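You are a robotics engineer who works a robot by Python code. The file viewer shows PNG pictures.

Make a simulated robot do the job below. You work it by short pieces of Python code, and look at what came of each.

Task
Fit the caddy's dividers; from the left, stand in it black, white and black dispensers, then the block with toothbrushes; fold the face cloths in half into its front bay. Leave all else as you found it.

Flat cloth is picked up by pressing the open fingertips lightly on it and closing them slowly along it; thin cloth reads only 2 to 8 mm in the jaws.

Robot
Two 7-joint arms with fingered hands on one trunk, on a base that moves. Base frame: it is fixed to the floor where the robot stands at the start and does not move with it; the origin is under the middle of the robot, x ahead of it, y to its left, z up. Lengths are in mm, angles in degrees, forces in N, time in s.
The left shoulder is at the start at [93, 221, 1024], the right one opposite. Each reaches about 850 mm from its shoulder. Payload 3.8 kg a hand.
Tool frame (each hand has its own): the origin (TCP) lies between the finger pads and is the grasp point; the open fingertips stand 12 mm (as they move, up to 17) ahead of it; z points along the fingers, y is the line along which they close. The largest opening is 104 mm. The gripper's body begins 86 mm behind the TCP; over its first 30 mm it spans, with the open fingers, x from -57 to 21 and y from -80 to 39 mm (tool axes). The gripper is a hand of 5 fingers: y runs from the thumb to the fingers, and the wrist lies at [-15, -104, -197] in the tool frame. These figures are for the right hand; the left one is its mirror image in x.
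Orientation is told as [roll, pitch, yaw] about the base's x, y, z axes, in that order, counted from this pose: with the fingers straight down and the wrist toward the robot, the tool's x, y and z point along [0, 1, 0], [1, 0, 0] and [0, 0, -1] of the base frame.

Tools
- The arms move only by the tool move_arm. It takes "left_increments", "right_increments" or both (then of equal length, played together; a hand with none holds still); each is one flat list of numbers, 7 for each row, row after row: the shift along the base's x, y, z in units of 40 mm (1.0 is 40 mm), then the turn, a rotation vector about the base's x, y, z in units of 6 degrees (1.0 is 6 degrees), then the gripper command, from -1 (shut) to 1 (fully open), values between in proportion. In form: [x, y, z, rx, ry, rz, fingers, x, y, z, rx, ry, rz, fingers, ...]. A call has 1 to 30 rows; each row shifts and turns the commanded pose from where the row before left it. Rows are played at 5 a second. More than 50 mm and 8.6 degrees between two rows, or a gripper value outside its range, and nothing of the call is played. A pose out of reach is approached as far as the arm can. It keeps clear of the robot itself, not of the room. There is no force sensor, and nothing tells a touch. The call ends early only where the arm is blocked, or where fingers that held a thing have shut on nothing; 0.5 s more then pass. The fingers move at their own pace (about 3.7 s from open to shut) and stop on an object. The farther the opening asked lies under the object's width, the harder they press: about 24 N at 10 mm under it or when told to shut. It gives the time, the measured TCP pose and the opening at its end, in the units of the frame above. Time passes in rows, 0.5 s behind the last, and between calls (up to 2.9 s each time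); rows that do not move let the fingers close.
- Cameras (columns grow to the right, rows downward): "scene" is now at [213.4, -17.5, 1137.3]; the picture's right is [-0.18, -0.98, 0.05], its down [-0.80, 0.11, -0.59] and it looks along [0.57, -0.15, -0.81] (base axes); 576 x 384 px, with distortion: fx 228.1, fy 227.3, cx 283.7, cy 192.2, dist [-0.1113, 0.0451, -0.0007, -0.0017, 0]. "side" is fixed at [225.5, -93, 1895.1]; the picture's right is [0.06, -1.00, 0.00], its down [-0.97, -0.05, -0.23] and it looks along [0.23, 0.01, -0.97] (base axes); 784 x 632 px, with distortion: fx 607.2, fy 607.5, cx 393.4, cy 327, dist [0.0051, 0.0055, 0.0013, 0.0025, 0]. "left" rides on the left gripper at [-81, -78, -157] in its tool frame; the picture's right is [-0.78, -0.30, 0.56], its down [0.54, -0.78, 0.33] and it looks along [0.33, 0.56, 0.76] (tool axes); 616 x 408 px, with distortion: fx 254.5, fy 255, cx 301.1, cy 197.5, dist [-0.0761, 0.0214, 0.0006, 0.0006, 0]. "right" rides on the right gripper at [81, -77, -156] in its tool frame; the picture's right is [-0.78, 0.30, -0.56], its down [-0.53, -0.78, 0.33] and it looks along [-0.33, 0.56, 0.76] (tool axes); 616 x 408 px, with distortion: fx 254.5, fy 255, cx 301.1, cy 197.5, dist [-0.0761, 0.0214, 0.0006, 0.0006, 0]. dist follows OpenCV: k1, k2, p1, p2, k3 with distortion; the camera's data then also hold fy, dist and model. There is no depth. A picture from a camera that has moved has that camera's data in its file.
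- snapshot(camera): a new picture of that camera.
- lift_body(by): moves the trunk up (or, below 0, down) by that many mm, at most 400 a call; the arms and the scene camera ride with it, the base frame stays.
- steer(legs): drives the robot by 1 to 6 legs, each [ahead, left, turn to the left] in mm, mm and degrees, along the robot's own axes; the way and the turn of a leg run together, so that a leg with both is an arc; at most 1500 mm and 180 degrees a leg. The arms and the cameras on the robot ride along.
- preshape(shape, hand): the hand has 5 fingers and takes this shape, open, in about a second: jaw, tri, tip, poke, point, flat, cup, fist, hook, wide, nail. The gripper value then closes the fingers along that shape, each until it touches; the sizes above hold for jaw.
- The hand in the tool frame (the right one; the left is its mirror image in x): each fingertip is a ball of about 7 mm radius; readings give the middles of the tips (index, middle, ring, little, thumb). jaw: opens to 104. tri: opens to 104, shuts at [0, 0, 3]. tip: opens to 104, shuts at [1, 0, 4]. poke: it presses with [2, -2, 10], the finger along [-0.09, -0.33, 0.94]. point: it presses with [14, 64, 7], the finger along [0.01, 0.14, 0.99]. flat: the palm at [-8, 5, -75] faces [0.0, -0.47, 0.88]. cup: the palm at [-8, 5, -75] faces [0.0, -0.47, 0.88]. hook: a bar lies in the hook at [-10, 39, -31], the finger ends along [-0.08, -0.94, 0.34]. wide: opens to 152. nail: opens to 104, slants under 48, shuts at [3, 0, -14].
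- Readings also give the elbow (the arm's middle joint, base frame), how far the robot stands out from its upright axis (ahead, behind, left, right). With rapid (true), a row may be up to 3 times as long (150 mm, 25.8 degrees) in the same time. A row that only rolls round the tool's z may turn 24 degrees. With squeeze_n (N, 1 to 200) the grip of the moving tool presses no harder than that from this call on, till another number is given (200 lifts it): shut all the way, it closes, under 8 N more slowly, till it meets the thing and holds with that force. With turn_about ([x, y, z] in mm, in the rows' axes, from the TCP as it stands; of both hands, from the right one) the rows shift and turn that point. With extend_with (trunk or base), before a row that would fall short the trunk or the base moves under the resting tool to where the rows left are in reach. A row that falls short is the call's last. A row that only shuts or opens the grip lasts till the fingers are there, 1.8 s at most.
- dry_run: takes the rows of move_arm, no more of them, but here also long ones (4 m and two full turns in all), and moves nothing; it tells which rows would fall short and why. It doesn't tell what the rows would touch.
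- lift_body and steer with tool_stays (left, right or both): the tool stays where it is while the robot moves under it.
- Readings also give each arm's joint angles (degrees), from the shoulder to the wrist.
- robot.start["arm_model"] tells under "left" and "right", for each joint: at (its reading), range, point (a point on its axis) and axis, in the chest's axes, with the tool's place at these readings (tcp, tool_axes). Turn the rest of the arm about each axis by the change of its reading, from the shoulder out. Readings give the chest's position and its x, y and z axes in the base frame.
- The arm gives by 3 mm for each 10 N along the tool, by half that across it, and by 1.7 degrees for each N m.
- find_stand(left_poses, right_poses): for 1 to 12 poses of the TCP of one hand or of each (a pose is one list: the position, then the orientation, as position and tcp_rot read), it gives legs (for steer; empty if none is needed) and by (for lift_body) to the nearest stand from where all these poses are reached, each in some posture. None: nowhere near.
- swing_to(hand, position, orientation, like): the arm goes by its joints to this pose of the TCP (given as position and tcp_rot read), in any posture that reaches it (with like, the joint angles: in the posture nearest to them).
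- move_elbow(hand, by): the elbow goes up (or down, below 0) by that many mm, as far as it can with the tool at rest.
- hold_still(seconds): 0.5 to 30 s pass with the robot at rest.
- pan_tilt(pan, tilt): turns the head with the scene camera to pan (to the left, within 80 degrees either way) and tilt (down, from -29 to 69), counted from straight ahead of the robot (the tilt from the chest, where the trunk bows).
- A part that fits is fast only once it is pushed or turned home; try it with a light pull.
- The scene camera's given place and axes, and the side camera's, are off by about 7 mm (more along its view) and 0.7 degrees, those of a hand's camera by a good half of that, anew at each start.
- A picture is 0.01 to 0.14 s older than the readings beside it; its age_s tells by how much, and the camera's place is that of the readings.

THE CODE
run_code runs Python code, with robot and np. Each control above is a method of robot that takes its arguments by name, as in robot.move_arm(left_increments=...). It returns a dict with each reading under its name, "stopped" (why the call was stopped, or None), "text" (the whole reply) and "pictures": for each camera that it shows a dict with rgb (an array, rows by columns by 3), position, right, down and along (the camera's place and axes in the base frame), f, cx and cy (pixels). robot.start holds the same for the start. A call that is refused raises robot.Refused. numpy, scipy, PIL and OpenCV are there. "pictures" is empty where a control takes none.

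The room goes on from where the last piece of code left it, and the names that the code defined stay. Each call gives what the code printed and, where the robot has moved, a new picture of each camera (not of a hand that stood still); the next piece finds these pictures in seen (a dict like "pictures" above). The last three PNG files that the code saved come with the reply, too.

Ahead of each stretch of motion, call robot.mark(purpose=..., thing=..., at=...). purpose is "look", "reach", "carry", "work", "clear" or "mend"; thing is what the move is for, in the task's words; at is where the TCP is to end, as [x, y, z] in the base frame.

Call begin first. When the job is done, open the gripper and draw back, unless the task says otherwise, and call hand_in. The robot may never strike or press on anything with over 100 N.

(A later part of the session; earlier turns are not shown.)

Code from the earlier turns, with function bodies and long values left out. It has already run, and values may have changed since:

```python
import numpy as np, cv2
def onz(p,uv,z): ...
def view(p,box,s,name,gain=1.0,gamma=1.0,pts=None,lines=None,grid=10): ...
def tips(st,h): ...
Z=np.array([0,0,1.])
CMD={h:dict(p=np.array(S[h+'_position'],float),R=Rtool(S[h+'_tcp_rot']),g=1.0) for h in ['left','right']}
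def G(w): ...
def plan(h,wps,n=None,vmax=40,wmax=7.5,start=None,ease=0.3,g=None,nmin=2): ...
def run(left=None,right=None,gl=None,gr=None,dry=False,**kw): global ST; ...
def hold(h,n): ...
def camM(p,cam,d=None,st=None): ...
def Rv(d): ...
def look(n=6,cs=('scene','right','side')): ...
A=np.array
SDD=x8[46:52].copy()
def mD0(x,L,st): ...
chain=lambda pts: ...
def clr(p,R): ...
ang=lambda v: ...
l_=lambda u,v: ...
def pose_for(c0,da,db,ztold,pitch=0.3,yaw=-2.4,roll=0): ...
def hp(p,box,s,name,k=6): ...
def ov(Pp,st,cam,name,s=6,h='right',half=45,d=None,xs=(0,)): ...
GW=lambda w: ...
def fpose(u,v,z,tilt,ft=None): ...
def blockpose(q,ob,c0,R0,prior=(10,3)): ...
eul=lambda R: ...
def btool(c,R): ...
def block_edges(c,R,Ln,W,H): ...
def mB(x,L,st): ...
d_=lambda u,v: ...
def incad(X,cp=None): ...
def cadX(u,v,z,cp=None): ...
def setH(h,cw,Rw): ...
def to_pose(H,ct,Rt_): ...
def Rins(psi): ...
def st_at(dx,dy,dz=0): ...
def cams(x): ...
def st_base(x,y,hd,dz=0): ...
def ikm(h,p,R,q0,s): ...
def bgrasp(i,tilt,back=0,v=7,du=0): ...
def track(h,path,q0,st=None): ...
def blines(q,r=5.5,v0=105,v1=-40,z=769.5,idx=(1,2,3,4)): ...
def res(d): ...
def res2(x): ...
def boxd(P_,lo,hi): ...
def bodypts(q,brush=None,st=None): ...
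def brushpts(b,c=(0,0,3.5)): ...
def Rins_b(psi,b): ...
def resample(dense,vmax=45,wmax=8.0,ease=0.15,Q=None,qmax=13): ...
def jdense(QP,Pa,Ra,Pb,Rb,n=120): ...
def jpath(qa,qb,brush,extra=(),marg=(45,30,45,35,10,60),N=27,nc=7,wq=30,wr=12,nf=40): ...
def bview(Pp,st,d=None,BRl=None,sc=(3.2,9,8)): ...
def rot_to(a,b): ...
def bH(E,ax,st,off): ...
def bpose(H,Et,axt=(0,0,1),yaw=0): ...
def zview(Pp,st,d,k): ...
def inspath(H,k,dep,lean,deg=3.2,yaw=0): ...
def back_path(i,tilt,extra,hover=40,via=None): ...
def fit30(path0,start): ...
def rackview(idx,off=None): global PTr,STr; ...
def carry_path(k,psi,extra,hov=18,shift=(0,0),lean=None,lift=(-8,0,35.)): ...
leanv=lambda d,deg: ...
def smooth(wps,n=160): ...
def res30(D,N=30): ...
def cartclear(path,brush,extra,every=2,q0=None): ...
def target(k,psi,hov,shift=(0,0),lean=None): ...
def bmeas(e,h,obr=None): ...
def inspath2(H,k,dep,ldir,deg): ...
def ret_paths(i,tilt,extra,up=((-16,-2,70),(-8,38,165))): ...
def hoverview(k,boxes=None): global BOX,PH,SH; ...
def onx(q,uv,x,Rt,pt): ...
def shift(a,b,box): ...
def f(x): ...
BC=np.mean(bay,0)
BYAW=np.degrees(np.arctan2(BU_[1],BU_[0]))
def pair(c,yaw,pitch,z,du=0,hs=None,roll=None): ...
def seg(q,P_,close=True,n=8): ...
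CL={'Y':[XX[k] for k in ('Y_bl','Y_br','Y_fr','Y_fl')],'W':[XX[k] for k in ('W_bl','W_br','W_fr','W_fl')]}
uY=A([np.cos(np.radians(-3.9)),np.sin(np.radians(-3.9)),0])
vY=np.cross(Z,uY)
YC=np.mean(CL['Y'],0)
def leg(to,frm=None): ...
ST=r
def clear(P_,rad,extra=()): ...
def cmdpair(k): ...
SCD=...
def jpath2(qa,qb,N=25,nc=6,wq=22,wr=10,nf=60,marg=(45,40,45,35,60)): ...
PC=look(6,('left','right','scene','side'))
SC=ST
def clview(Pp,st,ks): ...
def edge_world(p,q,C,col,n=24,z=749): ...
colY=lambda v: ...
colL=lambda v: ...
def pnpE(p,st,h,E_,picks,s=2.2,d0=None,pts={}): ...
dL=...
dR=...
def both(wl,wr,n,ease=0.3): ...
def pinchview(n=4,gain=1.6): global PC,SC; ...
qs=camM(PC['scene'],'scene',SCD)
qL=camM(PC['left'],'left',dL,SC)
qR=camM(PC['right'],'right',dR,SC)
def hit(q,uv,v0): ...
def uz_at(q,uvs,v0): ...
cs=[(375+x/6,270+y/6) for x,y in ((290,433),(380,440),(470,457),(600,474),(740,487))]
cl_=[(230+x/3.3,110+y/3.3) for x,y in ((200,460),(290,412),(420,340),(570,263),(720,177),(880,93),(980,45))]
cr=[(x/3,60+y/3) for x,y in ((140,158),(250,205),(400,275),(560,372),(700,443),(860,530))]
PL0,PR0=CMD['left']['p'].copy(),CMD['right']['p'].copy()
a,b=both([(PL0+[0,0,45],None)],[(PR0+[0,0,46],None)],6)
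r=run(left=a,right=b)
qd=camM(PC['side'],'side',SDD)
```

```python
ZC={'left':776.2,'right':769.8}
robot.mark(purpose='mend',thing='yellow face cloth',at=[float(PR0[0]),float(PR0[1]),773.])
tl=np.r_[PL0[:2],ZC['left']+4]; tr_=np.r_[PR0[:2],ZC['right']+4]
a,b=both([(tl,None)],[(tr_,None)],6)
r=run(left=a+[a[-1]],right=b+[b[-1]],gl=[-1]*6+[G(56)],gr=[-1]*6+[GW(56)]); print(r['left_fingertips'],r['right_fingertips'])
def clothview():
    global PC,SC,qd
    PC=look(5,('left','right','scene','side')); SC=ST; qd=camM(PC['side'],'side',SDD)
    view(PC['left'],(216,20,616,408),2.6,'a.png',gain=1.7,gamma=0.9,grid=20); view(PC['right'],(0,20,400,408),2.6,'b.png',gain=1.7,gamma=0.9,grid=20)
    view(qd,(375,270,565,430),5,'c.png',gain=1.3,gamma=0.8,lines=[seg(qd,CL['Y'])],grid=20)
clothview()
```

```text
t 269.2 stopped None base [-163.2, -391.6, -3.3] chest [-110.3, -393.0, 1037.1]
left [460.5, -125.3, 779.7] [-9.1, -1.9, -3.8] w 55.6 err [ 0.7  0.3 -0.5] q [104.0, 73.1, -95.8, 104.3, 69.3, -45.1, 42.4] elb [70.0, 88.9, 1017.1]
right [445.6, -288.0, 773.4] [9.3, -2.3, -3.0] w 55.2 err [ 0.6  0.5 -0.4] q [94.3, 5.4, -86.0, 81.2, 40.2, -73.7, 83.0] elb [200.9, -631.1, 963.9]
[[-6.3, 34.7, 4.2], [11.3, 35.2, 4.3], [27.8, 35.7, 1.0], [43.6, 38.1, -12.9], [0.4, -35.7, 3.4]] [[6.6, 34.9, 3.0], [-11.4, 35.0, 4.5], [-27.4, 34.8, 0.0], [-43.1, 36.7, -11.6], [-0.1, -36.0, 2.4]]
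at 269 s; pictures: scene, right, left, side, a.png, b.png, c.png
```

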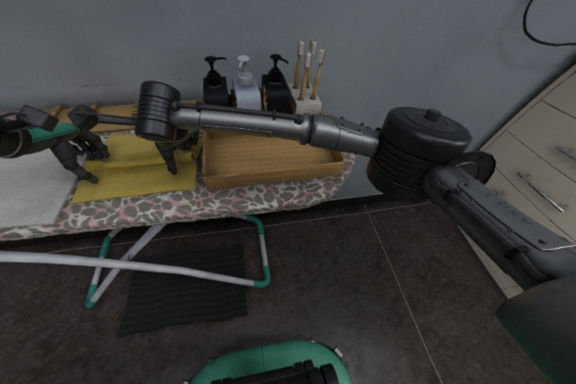

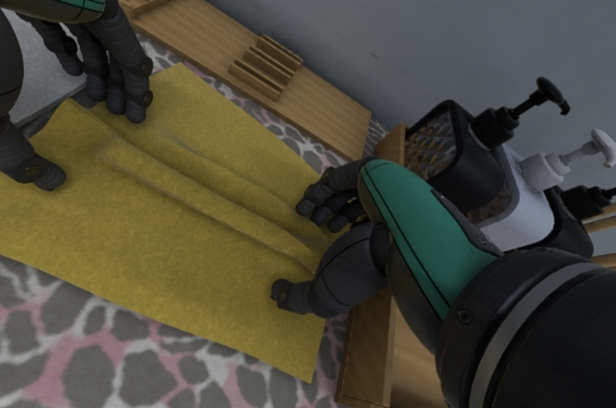

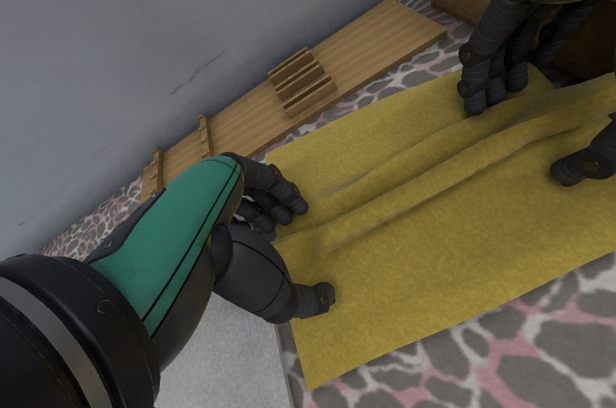

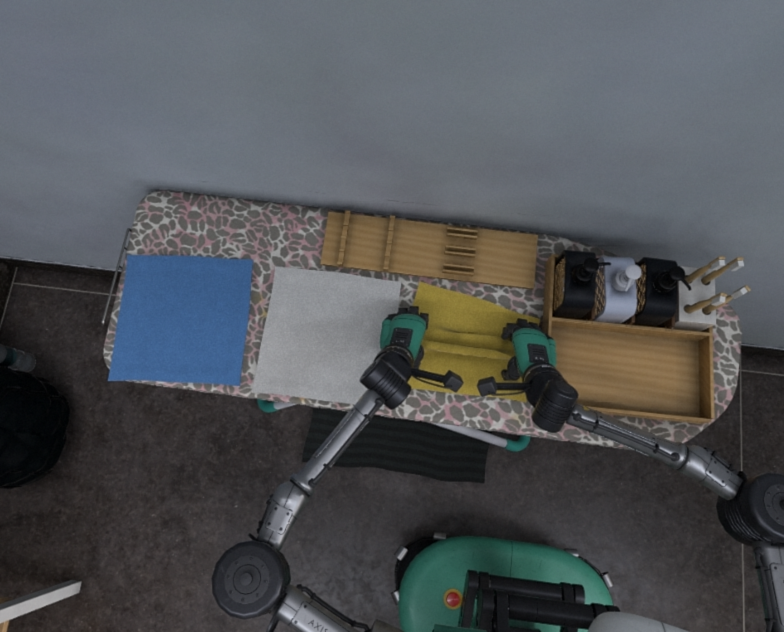

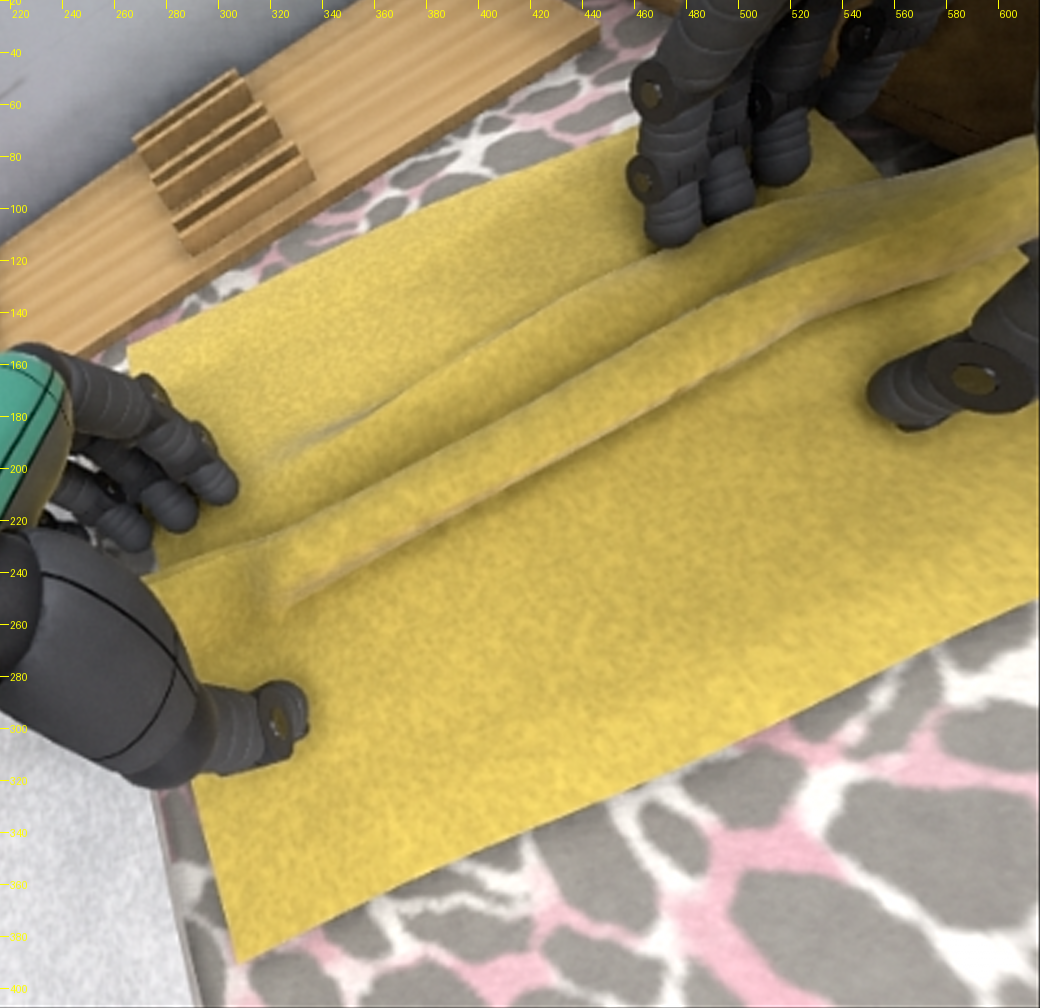

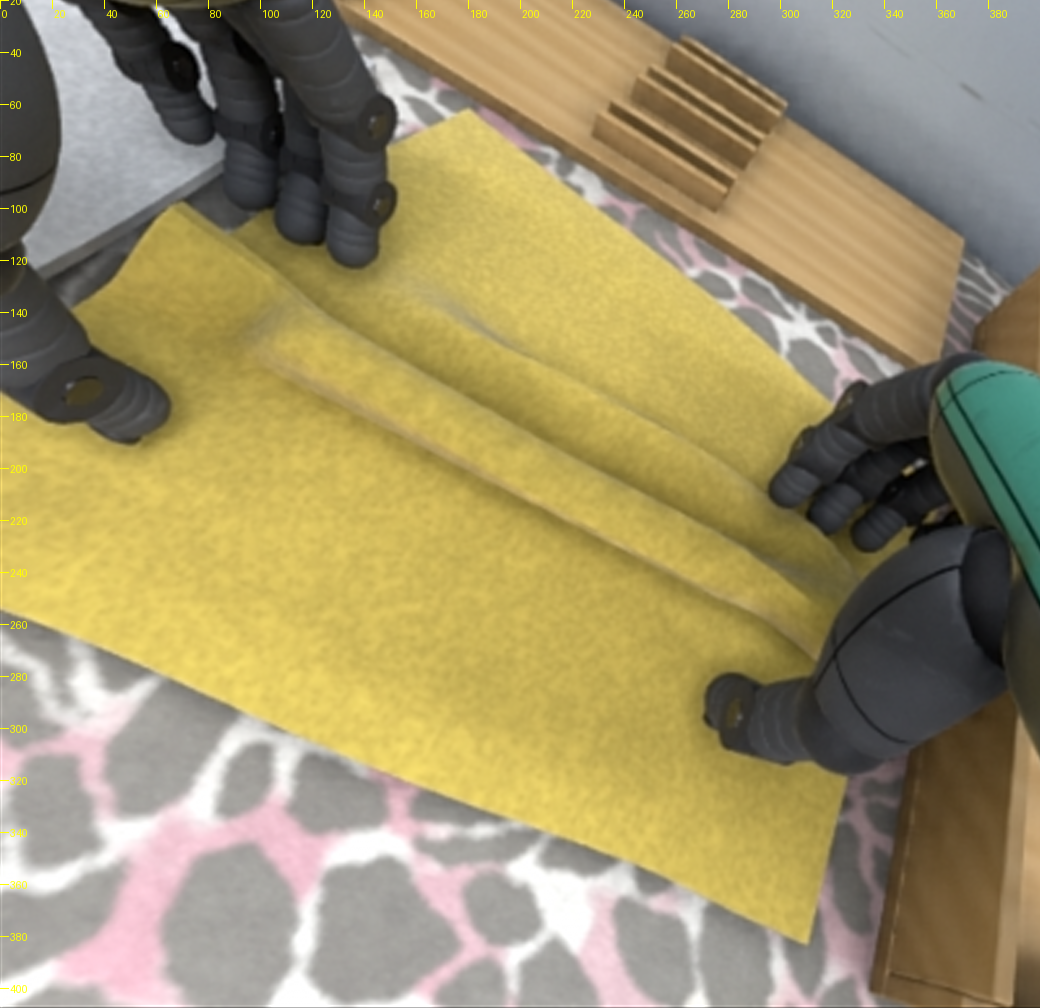

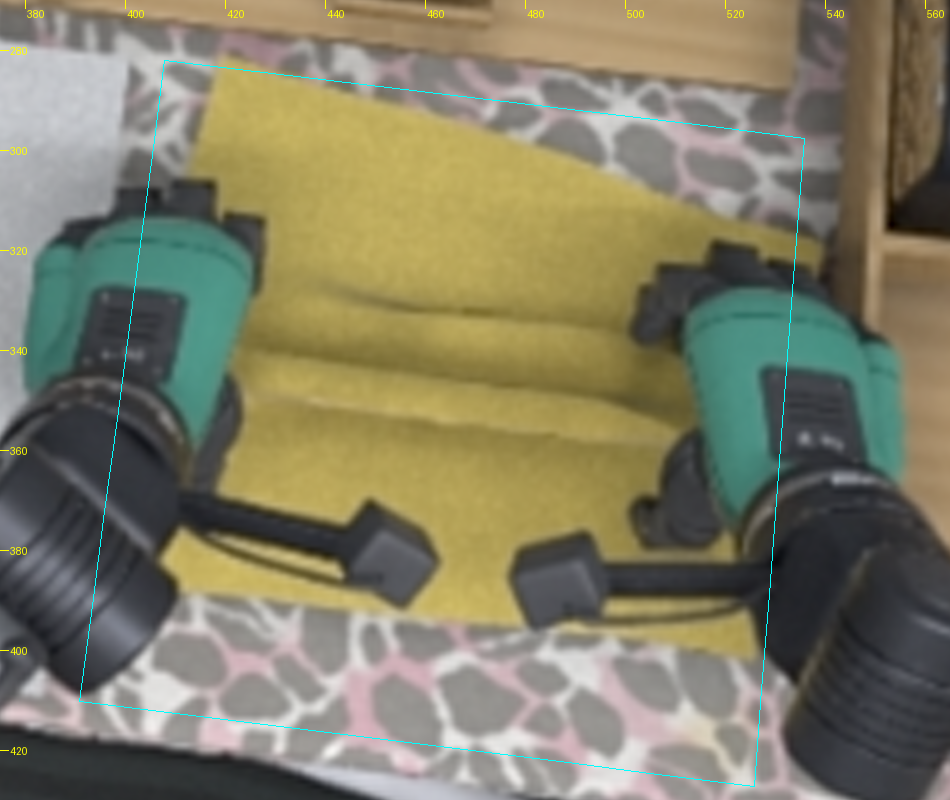

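```python
qL=camM(PC['left'],'left',dL,SC); qR=camM(PC['right'],'right',dR,SC); qs=camM(PC['scene'],'scene',SCD)
def line_uz(curves,v0):
    rowsA=[];rowsb=[]
    for q,uvs in curves:
        u=uz_at(q,uvs,v0); sl=(u[3]-u[0])/30; w=1/np.hypot(1,sl)
        rowsA.append([w,-sl*w]); rowsb.append((u[0]-sl*750)*w)
    x,*_=np.linalg.lstsq(A(rowsA),A(rowsb),rcond=None); return np.round(x,1),np.round(A(rowsA)@x-rowsb,1)
fL=lambda L:[(216+x/2.6,20+y/2.6) for x,y in L]; fR=lambda L:[(x/2.6,20+y/2.6) for x,y in L]; fS=lambda L:[(375+x/5,270+y/5) for x,y in L]
view(qd,(415,315,525,375),11,'c.png',gain=1.5,gamma=1.3,grid=10)
view(PC['scene'],(60,115,220,215),8,'b.png',gain=1.9,gamma=1.2,grid=10)
nearE=[(qL,fL([(290,607),(450,520),(640,415),(800,323)])),(qR,fR([(262,362),(400,437),(560,517),(740,605)])),(qd,fS([(290,400),(400,411),(500,424),(600,434)]))]
farE=[(qL,fL([(300,523),(450,447),(620,350),(760,278)])),(qR,fR([(330,315),(450,385),(600,462),(760,555)])),(qd,fS([(290,358),(400,370),(500,386),(600,398)]))]
far2=[(qL,fL([(330,428),(450,358),(560,297),(660,252)])),(qR,fR([(490,340),(600,397),(700,455),(770,500)])),(qd,fS([(350,297),(420,311),(520,322),(610,328)]))]
for v0 in (-20,10,40): print(v0,line_uz(nearE,v0),line_uz(farE,v0),line_uz(far2,v0))
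uvz=lambda X: np.round([(X-YC)@uY,(X-YC)@vY],1).tolist()
print('side corners',[uvz(onz(qd,u,750)) for u in fS([(222,52),(822,242),(755,657),(185,592)])])
print('left cam',[uvz(onz(qL,u,750)) for u in fL([(127,347),(815,113),(240,963)])],'right cam',[uvz(onz(qR,u,750)) for u in fR([(470,110),(808,943)])])
```

```text
-20 (array([ -1.8, 749.3]), array([-0.3,  0.2,  0.1])) (array([  8.5, 769.5]), array([ 0.2, -0.2, -0. ])) (array([ 36.3, 761. ]), array([-1.5,  1.4,  0.1]))
10 (array([ -0.8, 744.8]), array([-0.2,  0.2,  0. ])) (array([ 10.4, 764.8]), array([ 0.5, -0.4, -0.1])) (array([ 35.7, 761.3]), array([-1.6,  1.5,  0.1]))
40 (array([ -0.9, 742.9]), array([-0.2,  0.2,  0. ])) (array([ 11., 763.]), array([-0.1,  0. ,  0. ])) (array([ 38.9, 755.1]), array([-1.9,  1.8,  0.1]))
side corners [[132.5, 103.8], [85.4, -136.0], [-78.3, -122.6], [-81.4, 92.7]]
left cam [[131.1, 105.0], [58.9, -130.5], [-84.6, 126.1]] right cam [[131.6, 104.7], [-80.1, -122.1]]
at 269 s; pictures: c.png, b.png
```

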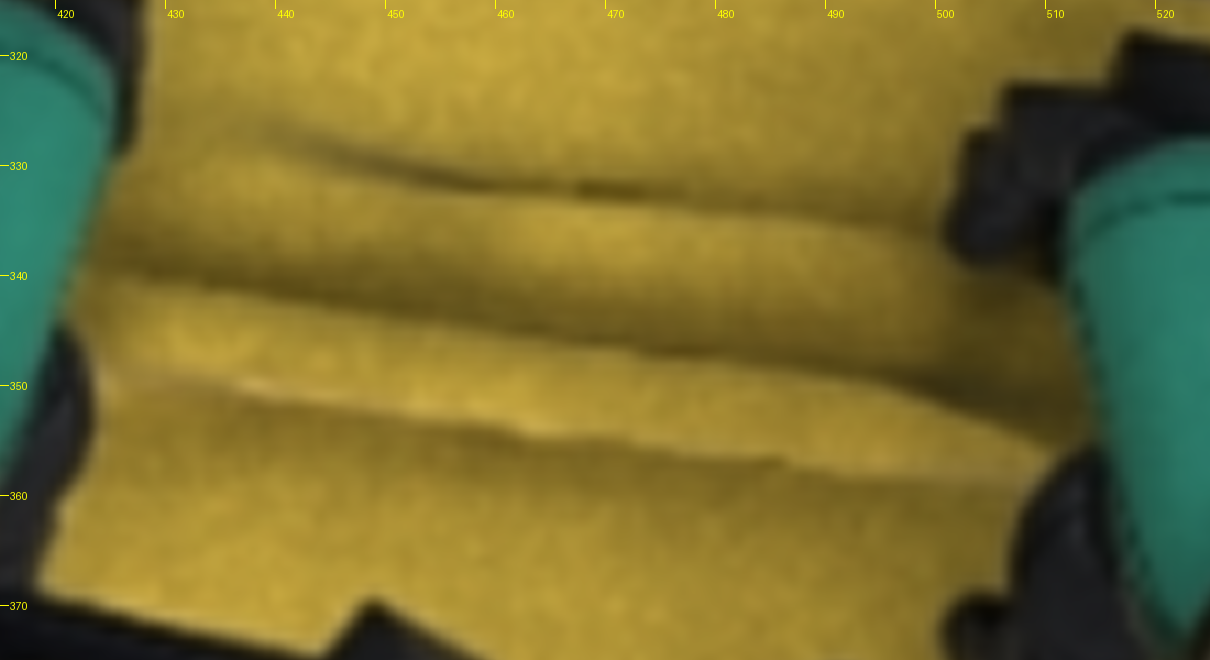

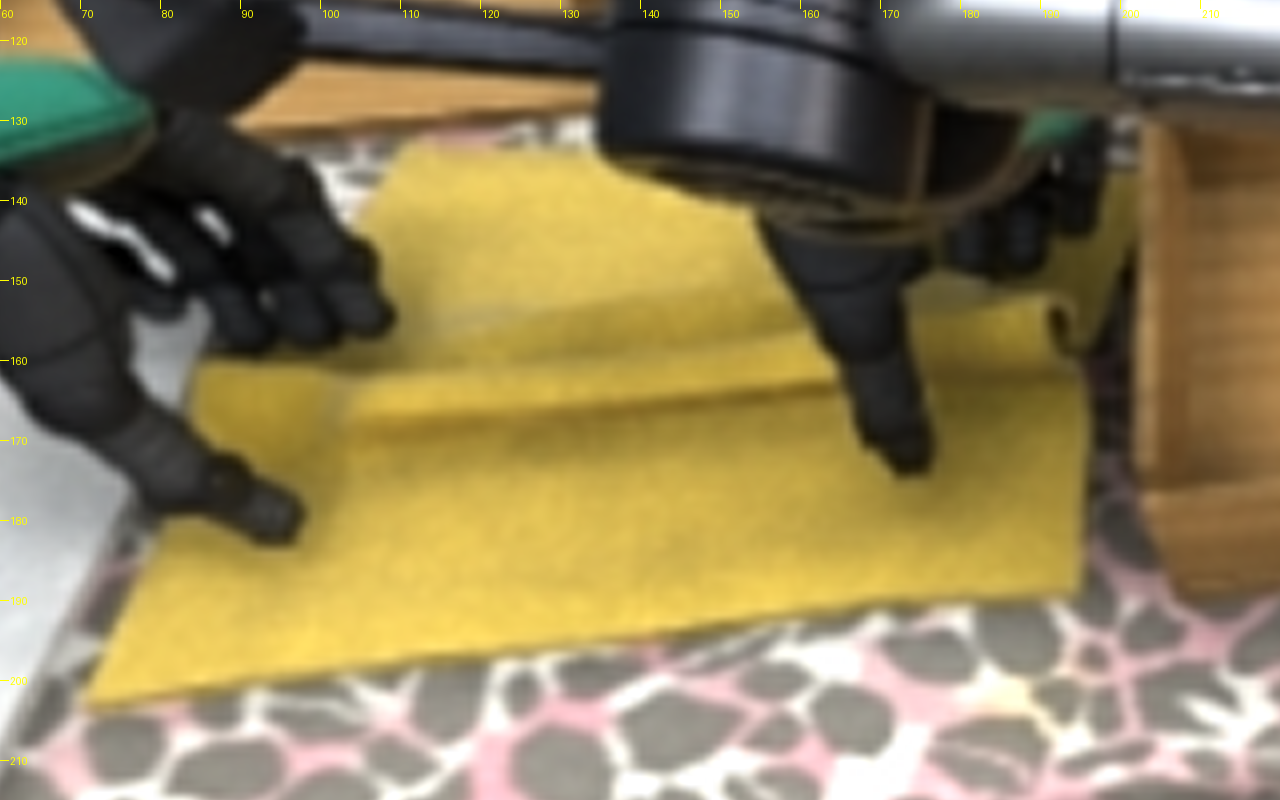

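```python
seen_=set()
for k,v in list(globals().items()):
    if isinstance(v,dict) and 'right_fingertips' in v:
        for h in ('left','right'):
            key=(v[h+'_shape'],round(v[h+'_width']))
            if v[h+'_width']>50 and key not in seen_: seen_.add(key); print(k,h,key,v[h+'_fingertips'])
```

```text
S left ('jaw', 104) [[-5.9, 58.0, 3.2], [10.9, 59.1, 3.7], [27.9, 60.8, 0.0], [42.5, 57.4, -18.8], [-0.4, -58.3, 2.1]]
ST left ('jaw', 56) [[-6.3, 34.7, 4.2], [11.3, 35.2, 4.3], [27.8, 35.7, 1.0], [43.6, 38.1, -12.9], [0.4, -35.7, 3.4]]
ST right ('wide', 55) [[6.6, 34.9, 3.0], [-11.4, 35.0, 4.5], [-27.4, 34.8, 0.0], [-43.1, 36.7, -11.6], [-0.1, -36.0, 2.4]]
st right ('tip', 98) [[0.5, 56.9, 2.6], [-9.5, -4.4, -44.0], [-24.9, -7.5, -51.1], [-35.8, -9.2, -57.8], [0.0, -58.7, 2.5]]
S15 right ('jaw', 94) [[5.6, 56.9, 3.0], [-11.3, 51.2, 4.1], [-28.4, 51.2, 0.9], [-43.0, 48.4, -14.6], [-0.3, -59.9, 1.7]]
S29 left ('jaw', 58) [[-5.1, 35.8, 4.8], [10.8, 37.4, 3.9], [27.4, 37.8, -0.5], [42.9, 37.8, -11.8], [-0.1, -37.6, 2.7]]
S29 right ('jaw', 80) [[6.7, 47.3, 4.1], [-10.8, 47.2, 4.1], [-27.9, 48.2, -0.4], [-43.4, 48.1, -13.8], [-0.8, -48.2, 3.0]]
SK1a left ('jaw', 53) [[-6.0, 32.9, 3.8], [11.1, 34.1, 4.1], [27.0, 33.8, 0.8], [42.5, 36.0, -12.1], [0.0, -33.9, 3.2]]
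SK1e left ('jaw', 57) [[-6.0, 35.8, 4.6], [11.3, 35.7, 4.4], [26.7, 36.3, 0.6], [42.6, 38.0, -11.4], [0.3, -37.2, 1.9]]
Sw right ('wide', 149) [[6.2, 81.6, -14.1], [-11.1, 81.4, -11.6], [-28.7, 81.8, -16.0], [-45.0, 75.3, -33.5], [0.2, -83.1, -14.2]]
SB1 right ('wide', 119) [[5.6, 65.1, -0.5], [-10.9, 66.2, 0.3], [-27.5, 67.3, -4.3], [-43.4, 62.8, -22.8], [0.7, -65.9, -2.9]]
SB4 right ('wide', 100) [[5.8, 61.6, 0.0], [-12.4, 60.5, 3.0], [-28.1, 59.8, 0.2], [-43.1, 55.3, -18.4], [0.9, -53.8, 1.8]]
SB5 right ('wide', 103) [[5.5, 61.5, 1.2], [-10.9, 58.3, 3.4], [-28.5, 58.2, 0.1], [-43.4, 52.1, -15.9], [-0.6, -58.7, 1.6]]
SB7 right ('wide', 102) [[6.3, 63.0, 0.7], [-11.1, 58.9, 4.3], [-27.9, 58.3, 0.6], [-43.4, 52.1, -15.9], [0.4, -57.6, 1.8]]
SB8 right ('wide', 51) [[6.3, 30.1, 4.1], [-10.9, 28.6, 4.6], [-28.3, 28.3, 0.5], [-43.5, 31.2, -11.5], [-0.1, -36.5, 2.4]]
at 269 s; pictures: none, as the robot has not moved
```

```python
L0=np.r_[PL0[:2],ZC['left']-2.0]; R0c=np.r_[PR0[:2],ZC['right']-2.0]+uY*7+vY*3
RL,RR=CMD['left']['R'],CMD['right']['R']
a=[(L0+[0,0,5],RL),(L0,RL),(L0,RL)]; b=[(R0c+[0,0,5],RR),(R0c,RR),(R0c,RR)]; gl=[G(56)]*3; gr=[GW(56)]*3
n=15
for i in range(1,n+1):
    f=i/n; wl=56+44*f; wr_=56+87*f; dz=np.interp(wr_,[102,119,135,149],[0,4.2,9.5,15.8])
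    a.append((L0-uY*22*f,RL)); b.append((R0c-uY*1*f-[0,0,dz],RR)); gl.append(G(wl)); gr.append(GW(wr_))
r=run(left=a,right=b,gl=gl,gr=gr); print(r['left_fingertips'],r['right_fingertips']); clothview()
```

```text
t 273.4 stopped None base [-163.2, -391.6, -3.3] chest [-111.0, -393.2, 1037.2]
left [437.6, -124.3, 775.2] [-9.1, -2.2, -3.8] w 94.2 err [-0.2 -0.2  1. ] q [102.7, 77.0, -95.6, 109.6, 66.5, -44.7, 44.7] elb [50.9, 97.0, 1015.8]
right [450.9, -285.4, 755.5] [9.3, -2.5, -3.0] w 146.0 err [-0.3  0.6  0.8] q [92.6, 4.3, -86.7, 78.4, 38.5, -71.6, 82.8] elb [199.0, -625.0, 955.1]
[[-6.0, 52.8, 4.7], [11.1, 60.6, 4.2], [27.8, 58.2, 1.0], [42.8, 55.6, -18.4], [0.4, -59.2, 0.8]] [[6.0, 76.3, -9.2], [-11.2, 77.7, -8.8], [-28.0, 77.4, -9.8], [-42.4, 70.9, -29.6], [-1.0, -83.2, -15.0]]
at 276 s; pictures: scene, right, left, side, a.png, b.png, c.png
```

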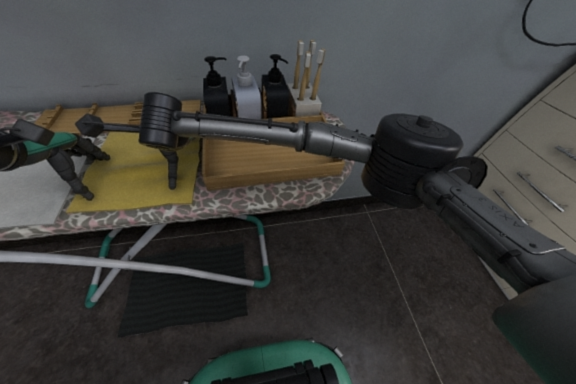

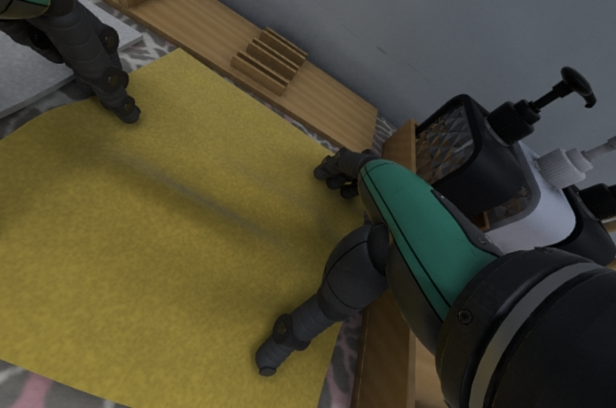

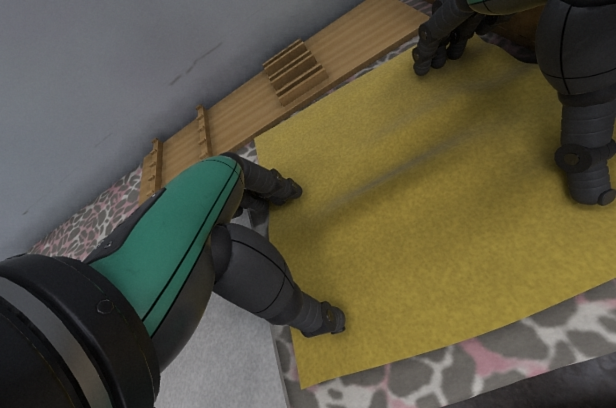

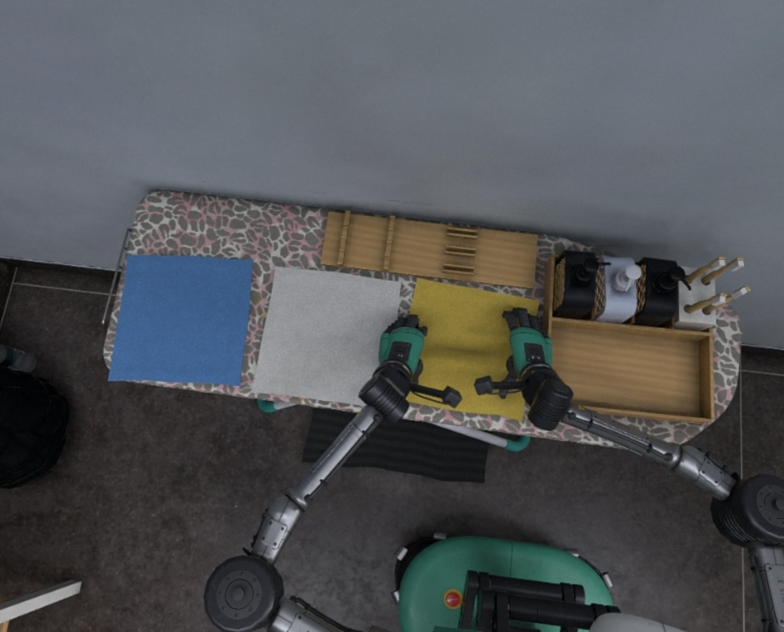

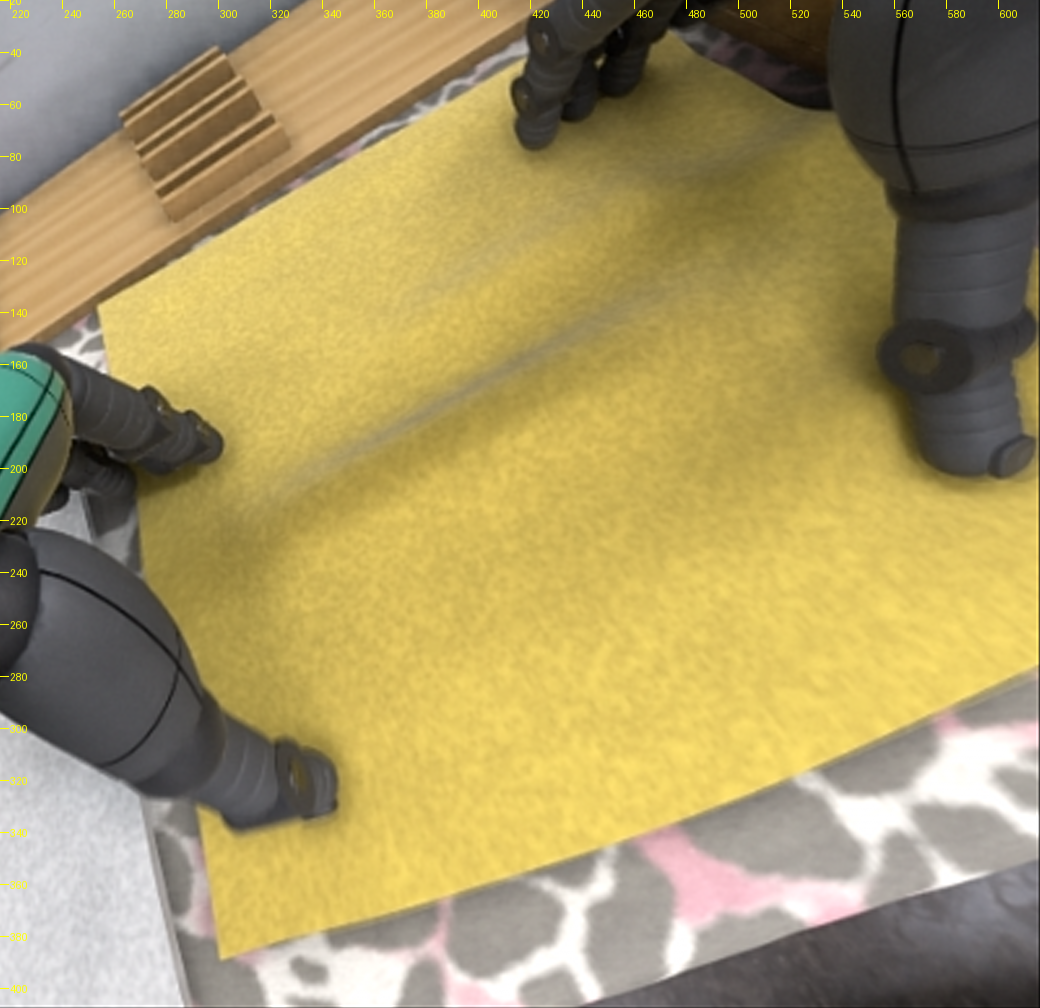

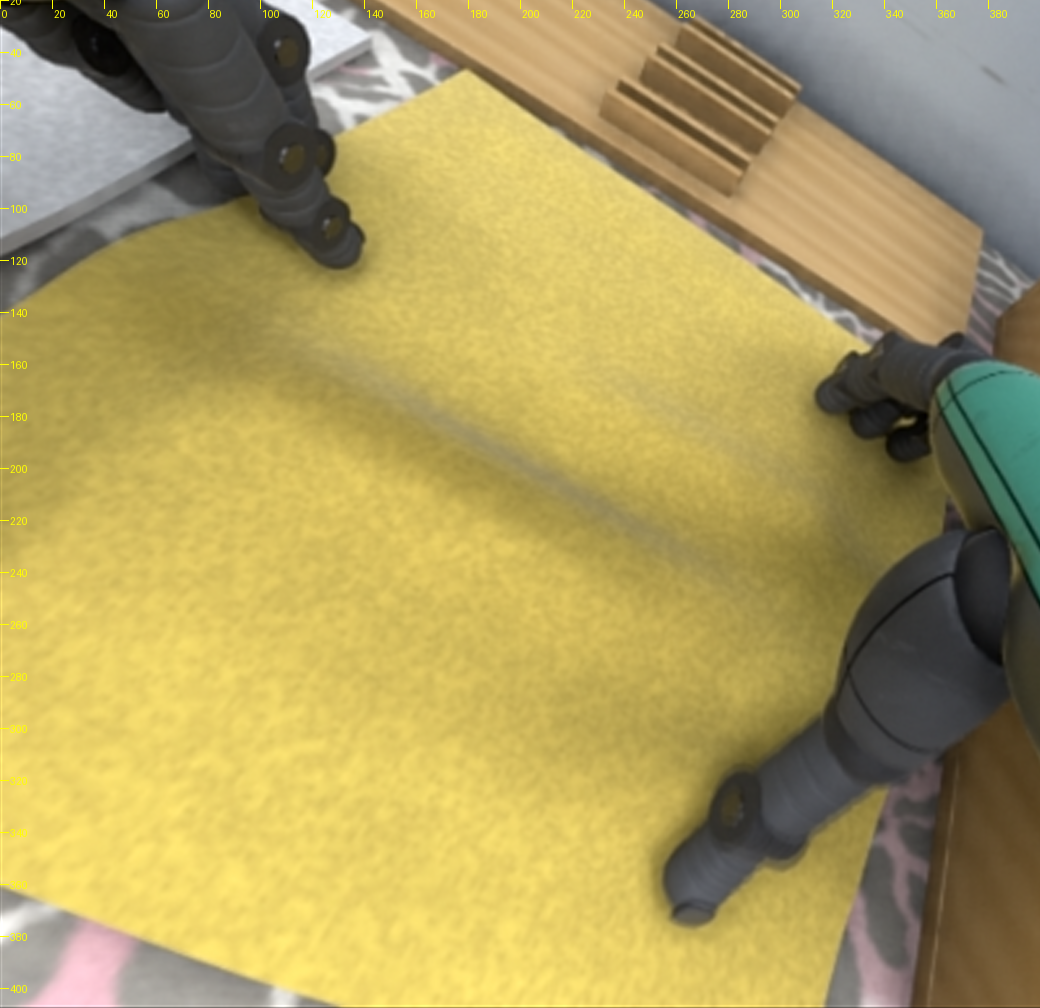

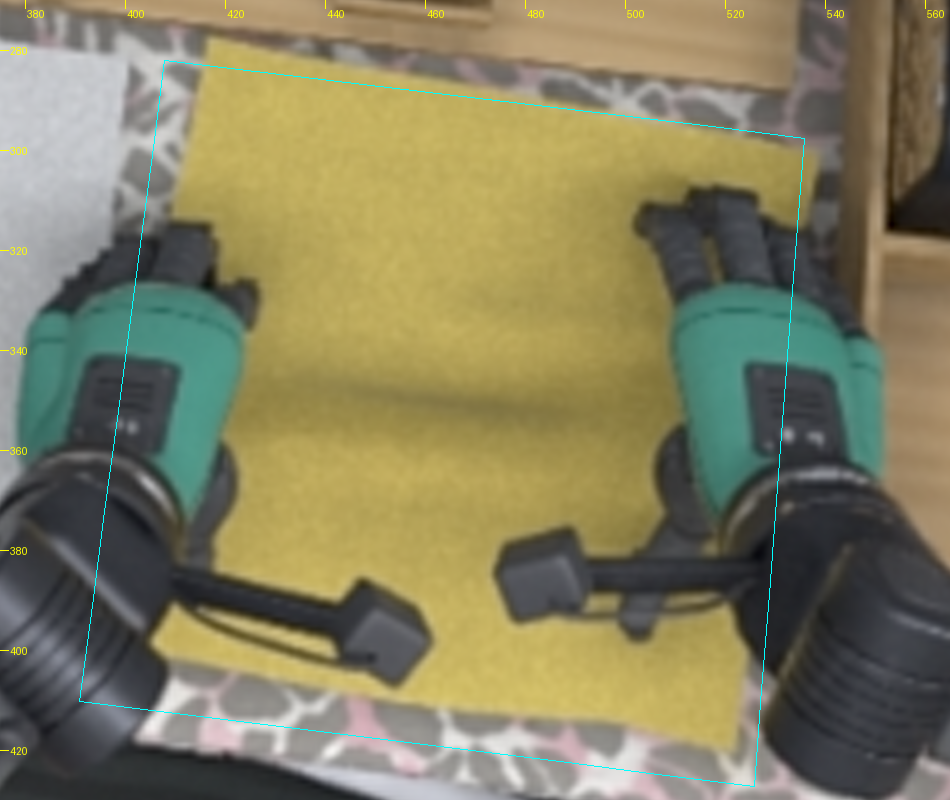

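```python
qL=camM(PC['left'],'left',dL,SC); qR=camM(PC['right'],'right',dR,SC)
print('side far',[uvz(onz(qd,u,750)) for u in fS([(207,38),(300,55),(500,92),(680,118),(818,152)])])
print('side near',[uvz(onz(qd,u,750)) for u in fS([(165,660),(300,682),(480,707),(600,722),(735,750)])])
print('left cam far',[uvz(onz(qL,u,750)) for u in fL([(97,305),(300,188),(500,68)])],'near',[uvz(onz(qL,u,750)) for u in fL([(220,958),(400,908),(600,850),(800,775),(1030,668)])])
print('right cam far',[uvz(onz(qR,u,750)) for u in fR([(468,70),(650,195),(860,342)])],'near',[uvz(onz(qR,u,750)) for u in fR([(3,888),(150,940),(330,1002)])])
for h,d in (('left',dL),('right',dR)): print(h,'TCP',uvz(A(SC[h+'_position'])+d[:3]),np.round((tips(SC,h)+d[:3]-YC)@A([uY,vY,Z]).T,1).tolist())
```

```text
side far [[137.5, 110.4], [135.1, 73.2], [130.0, -6.4], [128.3, -77.3], [121.4, -131.8]]
side near [[-107.9, 97.1], [-109.6, 45.8], [-110.2, -22.1], [-110.0, -67.1], [-113.9, -117.9]]
left cam far [[138.4, 111.2], [130.5, 9.6], [128.1, -80.0]] near [[-105.3, 128.8], [-108.3, 80.8], [-111.5, 34.8], [-112.3, -7.5], [-109.6, -53.1]]
right cam far [[139.2, 111.5], [134.1, 29.1], [127.8, -73.2]] near [[-112.1, 40.2], [-112.8, 16.3], [-113.0, -16.0]]
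left TCP [-19.6, 90.9] [[33.3, 84.3, 13.7], [41.1, 101.3, 11.8], [38.7, 118.2, 12.2], [35.4, 136.1, 28.9], [-78.7, 91.0, 12.3]]
right TCP [7.2, -71.8] [[82.9, -66.2, 14.7], [84.7, -83.1, 11.6], [84.8, -99.8, 9.9], [77.8, -117.4, 26.8], [-76.5, -76.6, 12.4]]
at 276 s; pictures: none, as the robot has not moved
```

```python
robot.mark(purpose='reach',thing='yellow face cloth',at=[455.,-291.,768.])
def told_at(h,d,u,v,z): 
    X=YC+uY*u+vY*v-d[:3]; return np.r_[X[:2],z]
RL=Rv([0,0,-2])@Rv(vY*0.5)@CMD['left']['R']; RR=Rv([0,0,-2])@Rv(vY*0.5)@CMD['right']['R']
tl=told_at('left',dL,14-0.5,86,ZC['left']-1.8); tr_=told_at('right',dR,8.8-0.3,-77,ZC['right']-1.8)
pl,pr=CMD['left']['p'].copy(),CMD['right']['p'].copy()
WL,WR=66,61
a=[(pl+[0,0,7],CMD['left']['R'])]+plan('left',[(tl+[0,0,15],RL)],n=4,start=dict(p=pl+[0,0,7],R=CMD['left']['R']))
b=[(pr+[0,0,13],CMD['right']['R'])]+plan('right',[(tr_+[0,0,15],RR)],n=4,start=dict(p=pr+[0,0,13],R=CMD['right']['R']))
gl=[CMD['left']['g']]+[G(WL)]*4; gr=[CMD['right']['g']]+[GW(WR)]*4
a+=[a[-1]]+[(tl+[0,0,z],RL) for z in (9,3,0)]; b+=[b[-1]]+[(tr_+[0,0,z],RR) for z in (9,3,0)]; gl+=[G(WL)]*4; gr+=[GW(WR)]*4
r=run(left=a,right=b,gl=gl,gr=gr); print(r['left_fingertips'],r['right_fingertips']); clothview()
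```

```text
t 278.0 stopped None base [-163.2, -391.6, -3.3] chest [-111.3, -393.1, 1037.4]
left [470.9, -130.8, 776.7] [-9.0, -1.7, -5.8] w 68.2 err [0.6 0.6 2.3] q [105.6, 70.4, -98.2, 100.8, 72.3, -43.6, 38.8] elb [82.0, 83.1, 1019.0]
right [451.3, -290.0, 769.6] [9.3, -2.0, -5.2] w 48.4 err [-0.5  0.6  1.6] q [93.9, 4.4, -86.0, 78.9, 39.8, -74.1, 83.9] elb [200.9, -626.0, 962.2]
[[-5.9, 40.0, 3.6], [11.2, 40.4, 4.1], [27.7, 40.1, -0.1], [42.2, 43.7, -13.5], [0.8, -41.2, 2.9]] [[6.4, 30.8, 4.0], [-10.7, 33.8, 4.8], [-28.5, 34.7, -0.2], [-43.4, 36.1, -13.1], [1.0, -25.5, 3.3]]
at 279 s; pictures: scene, right, left, side, a.png, b.png, c.png
```

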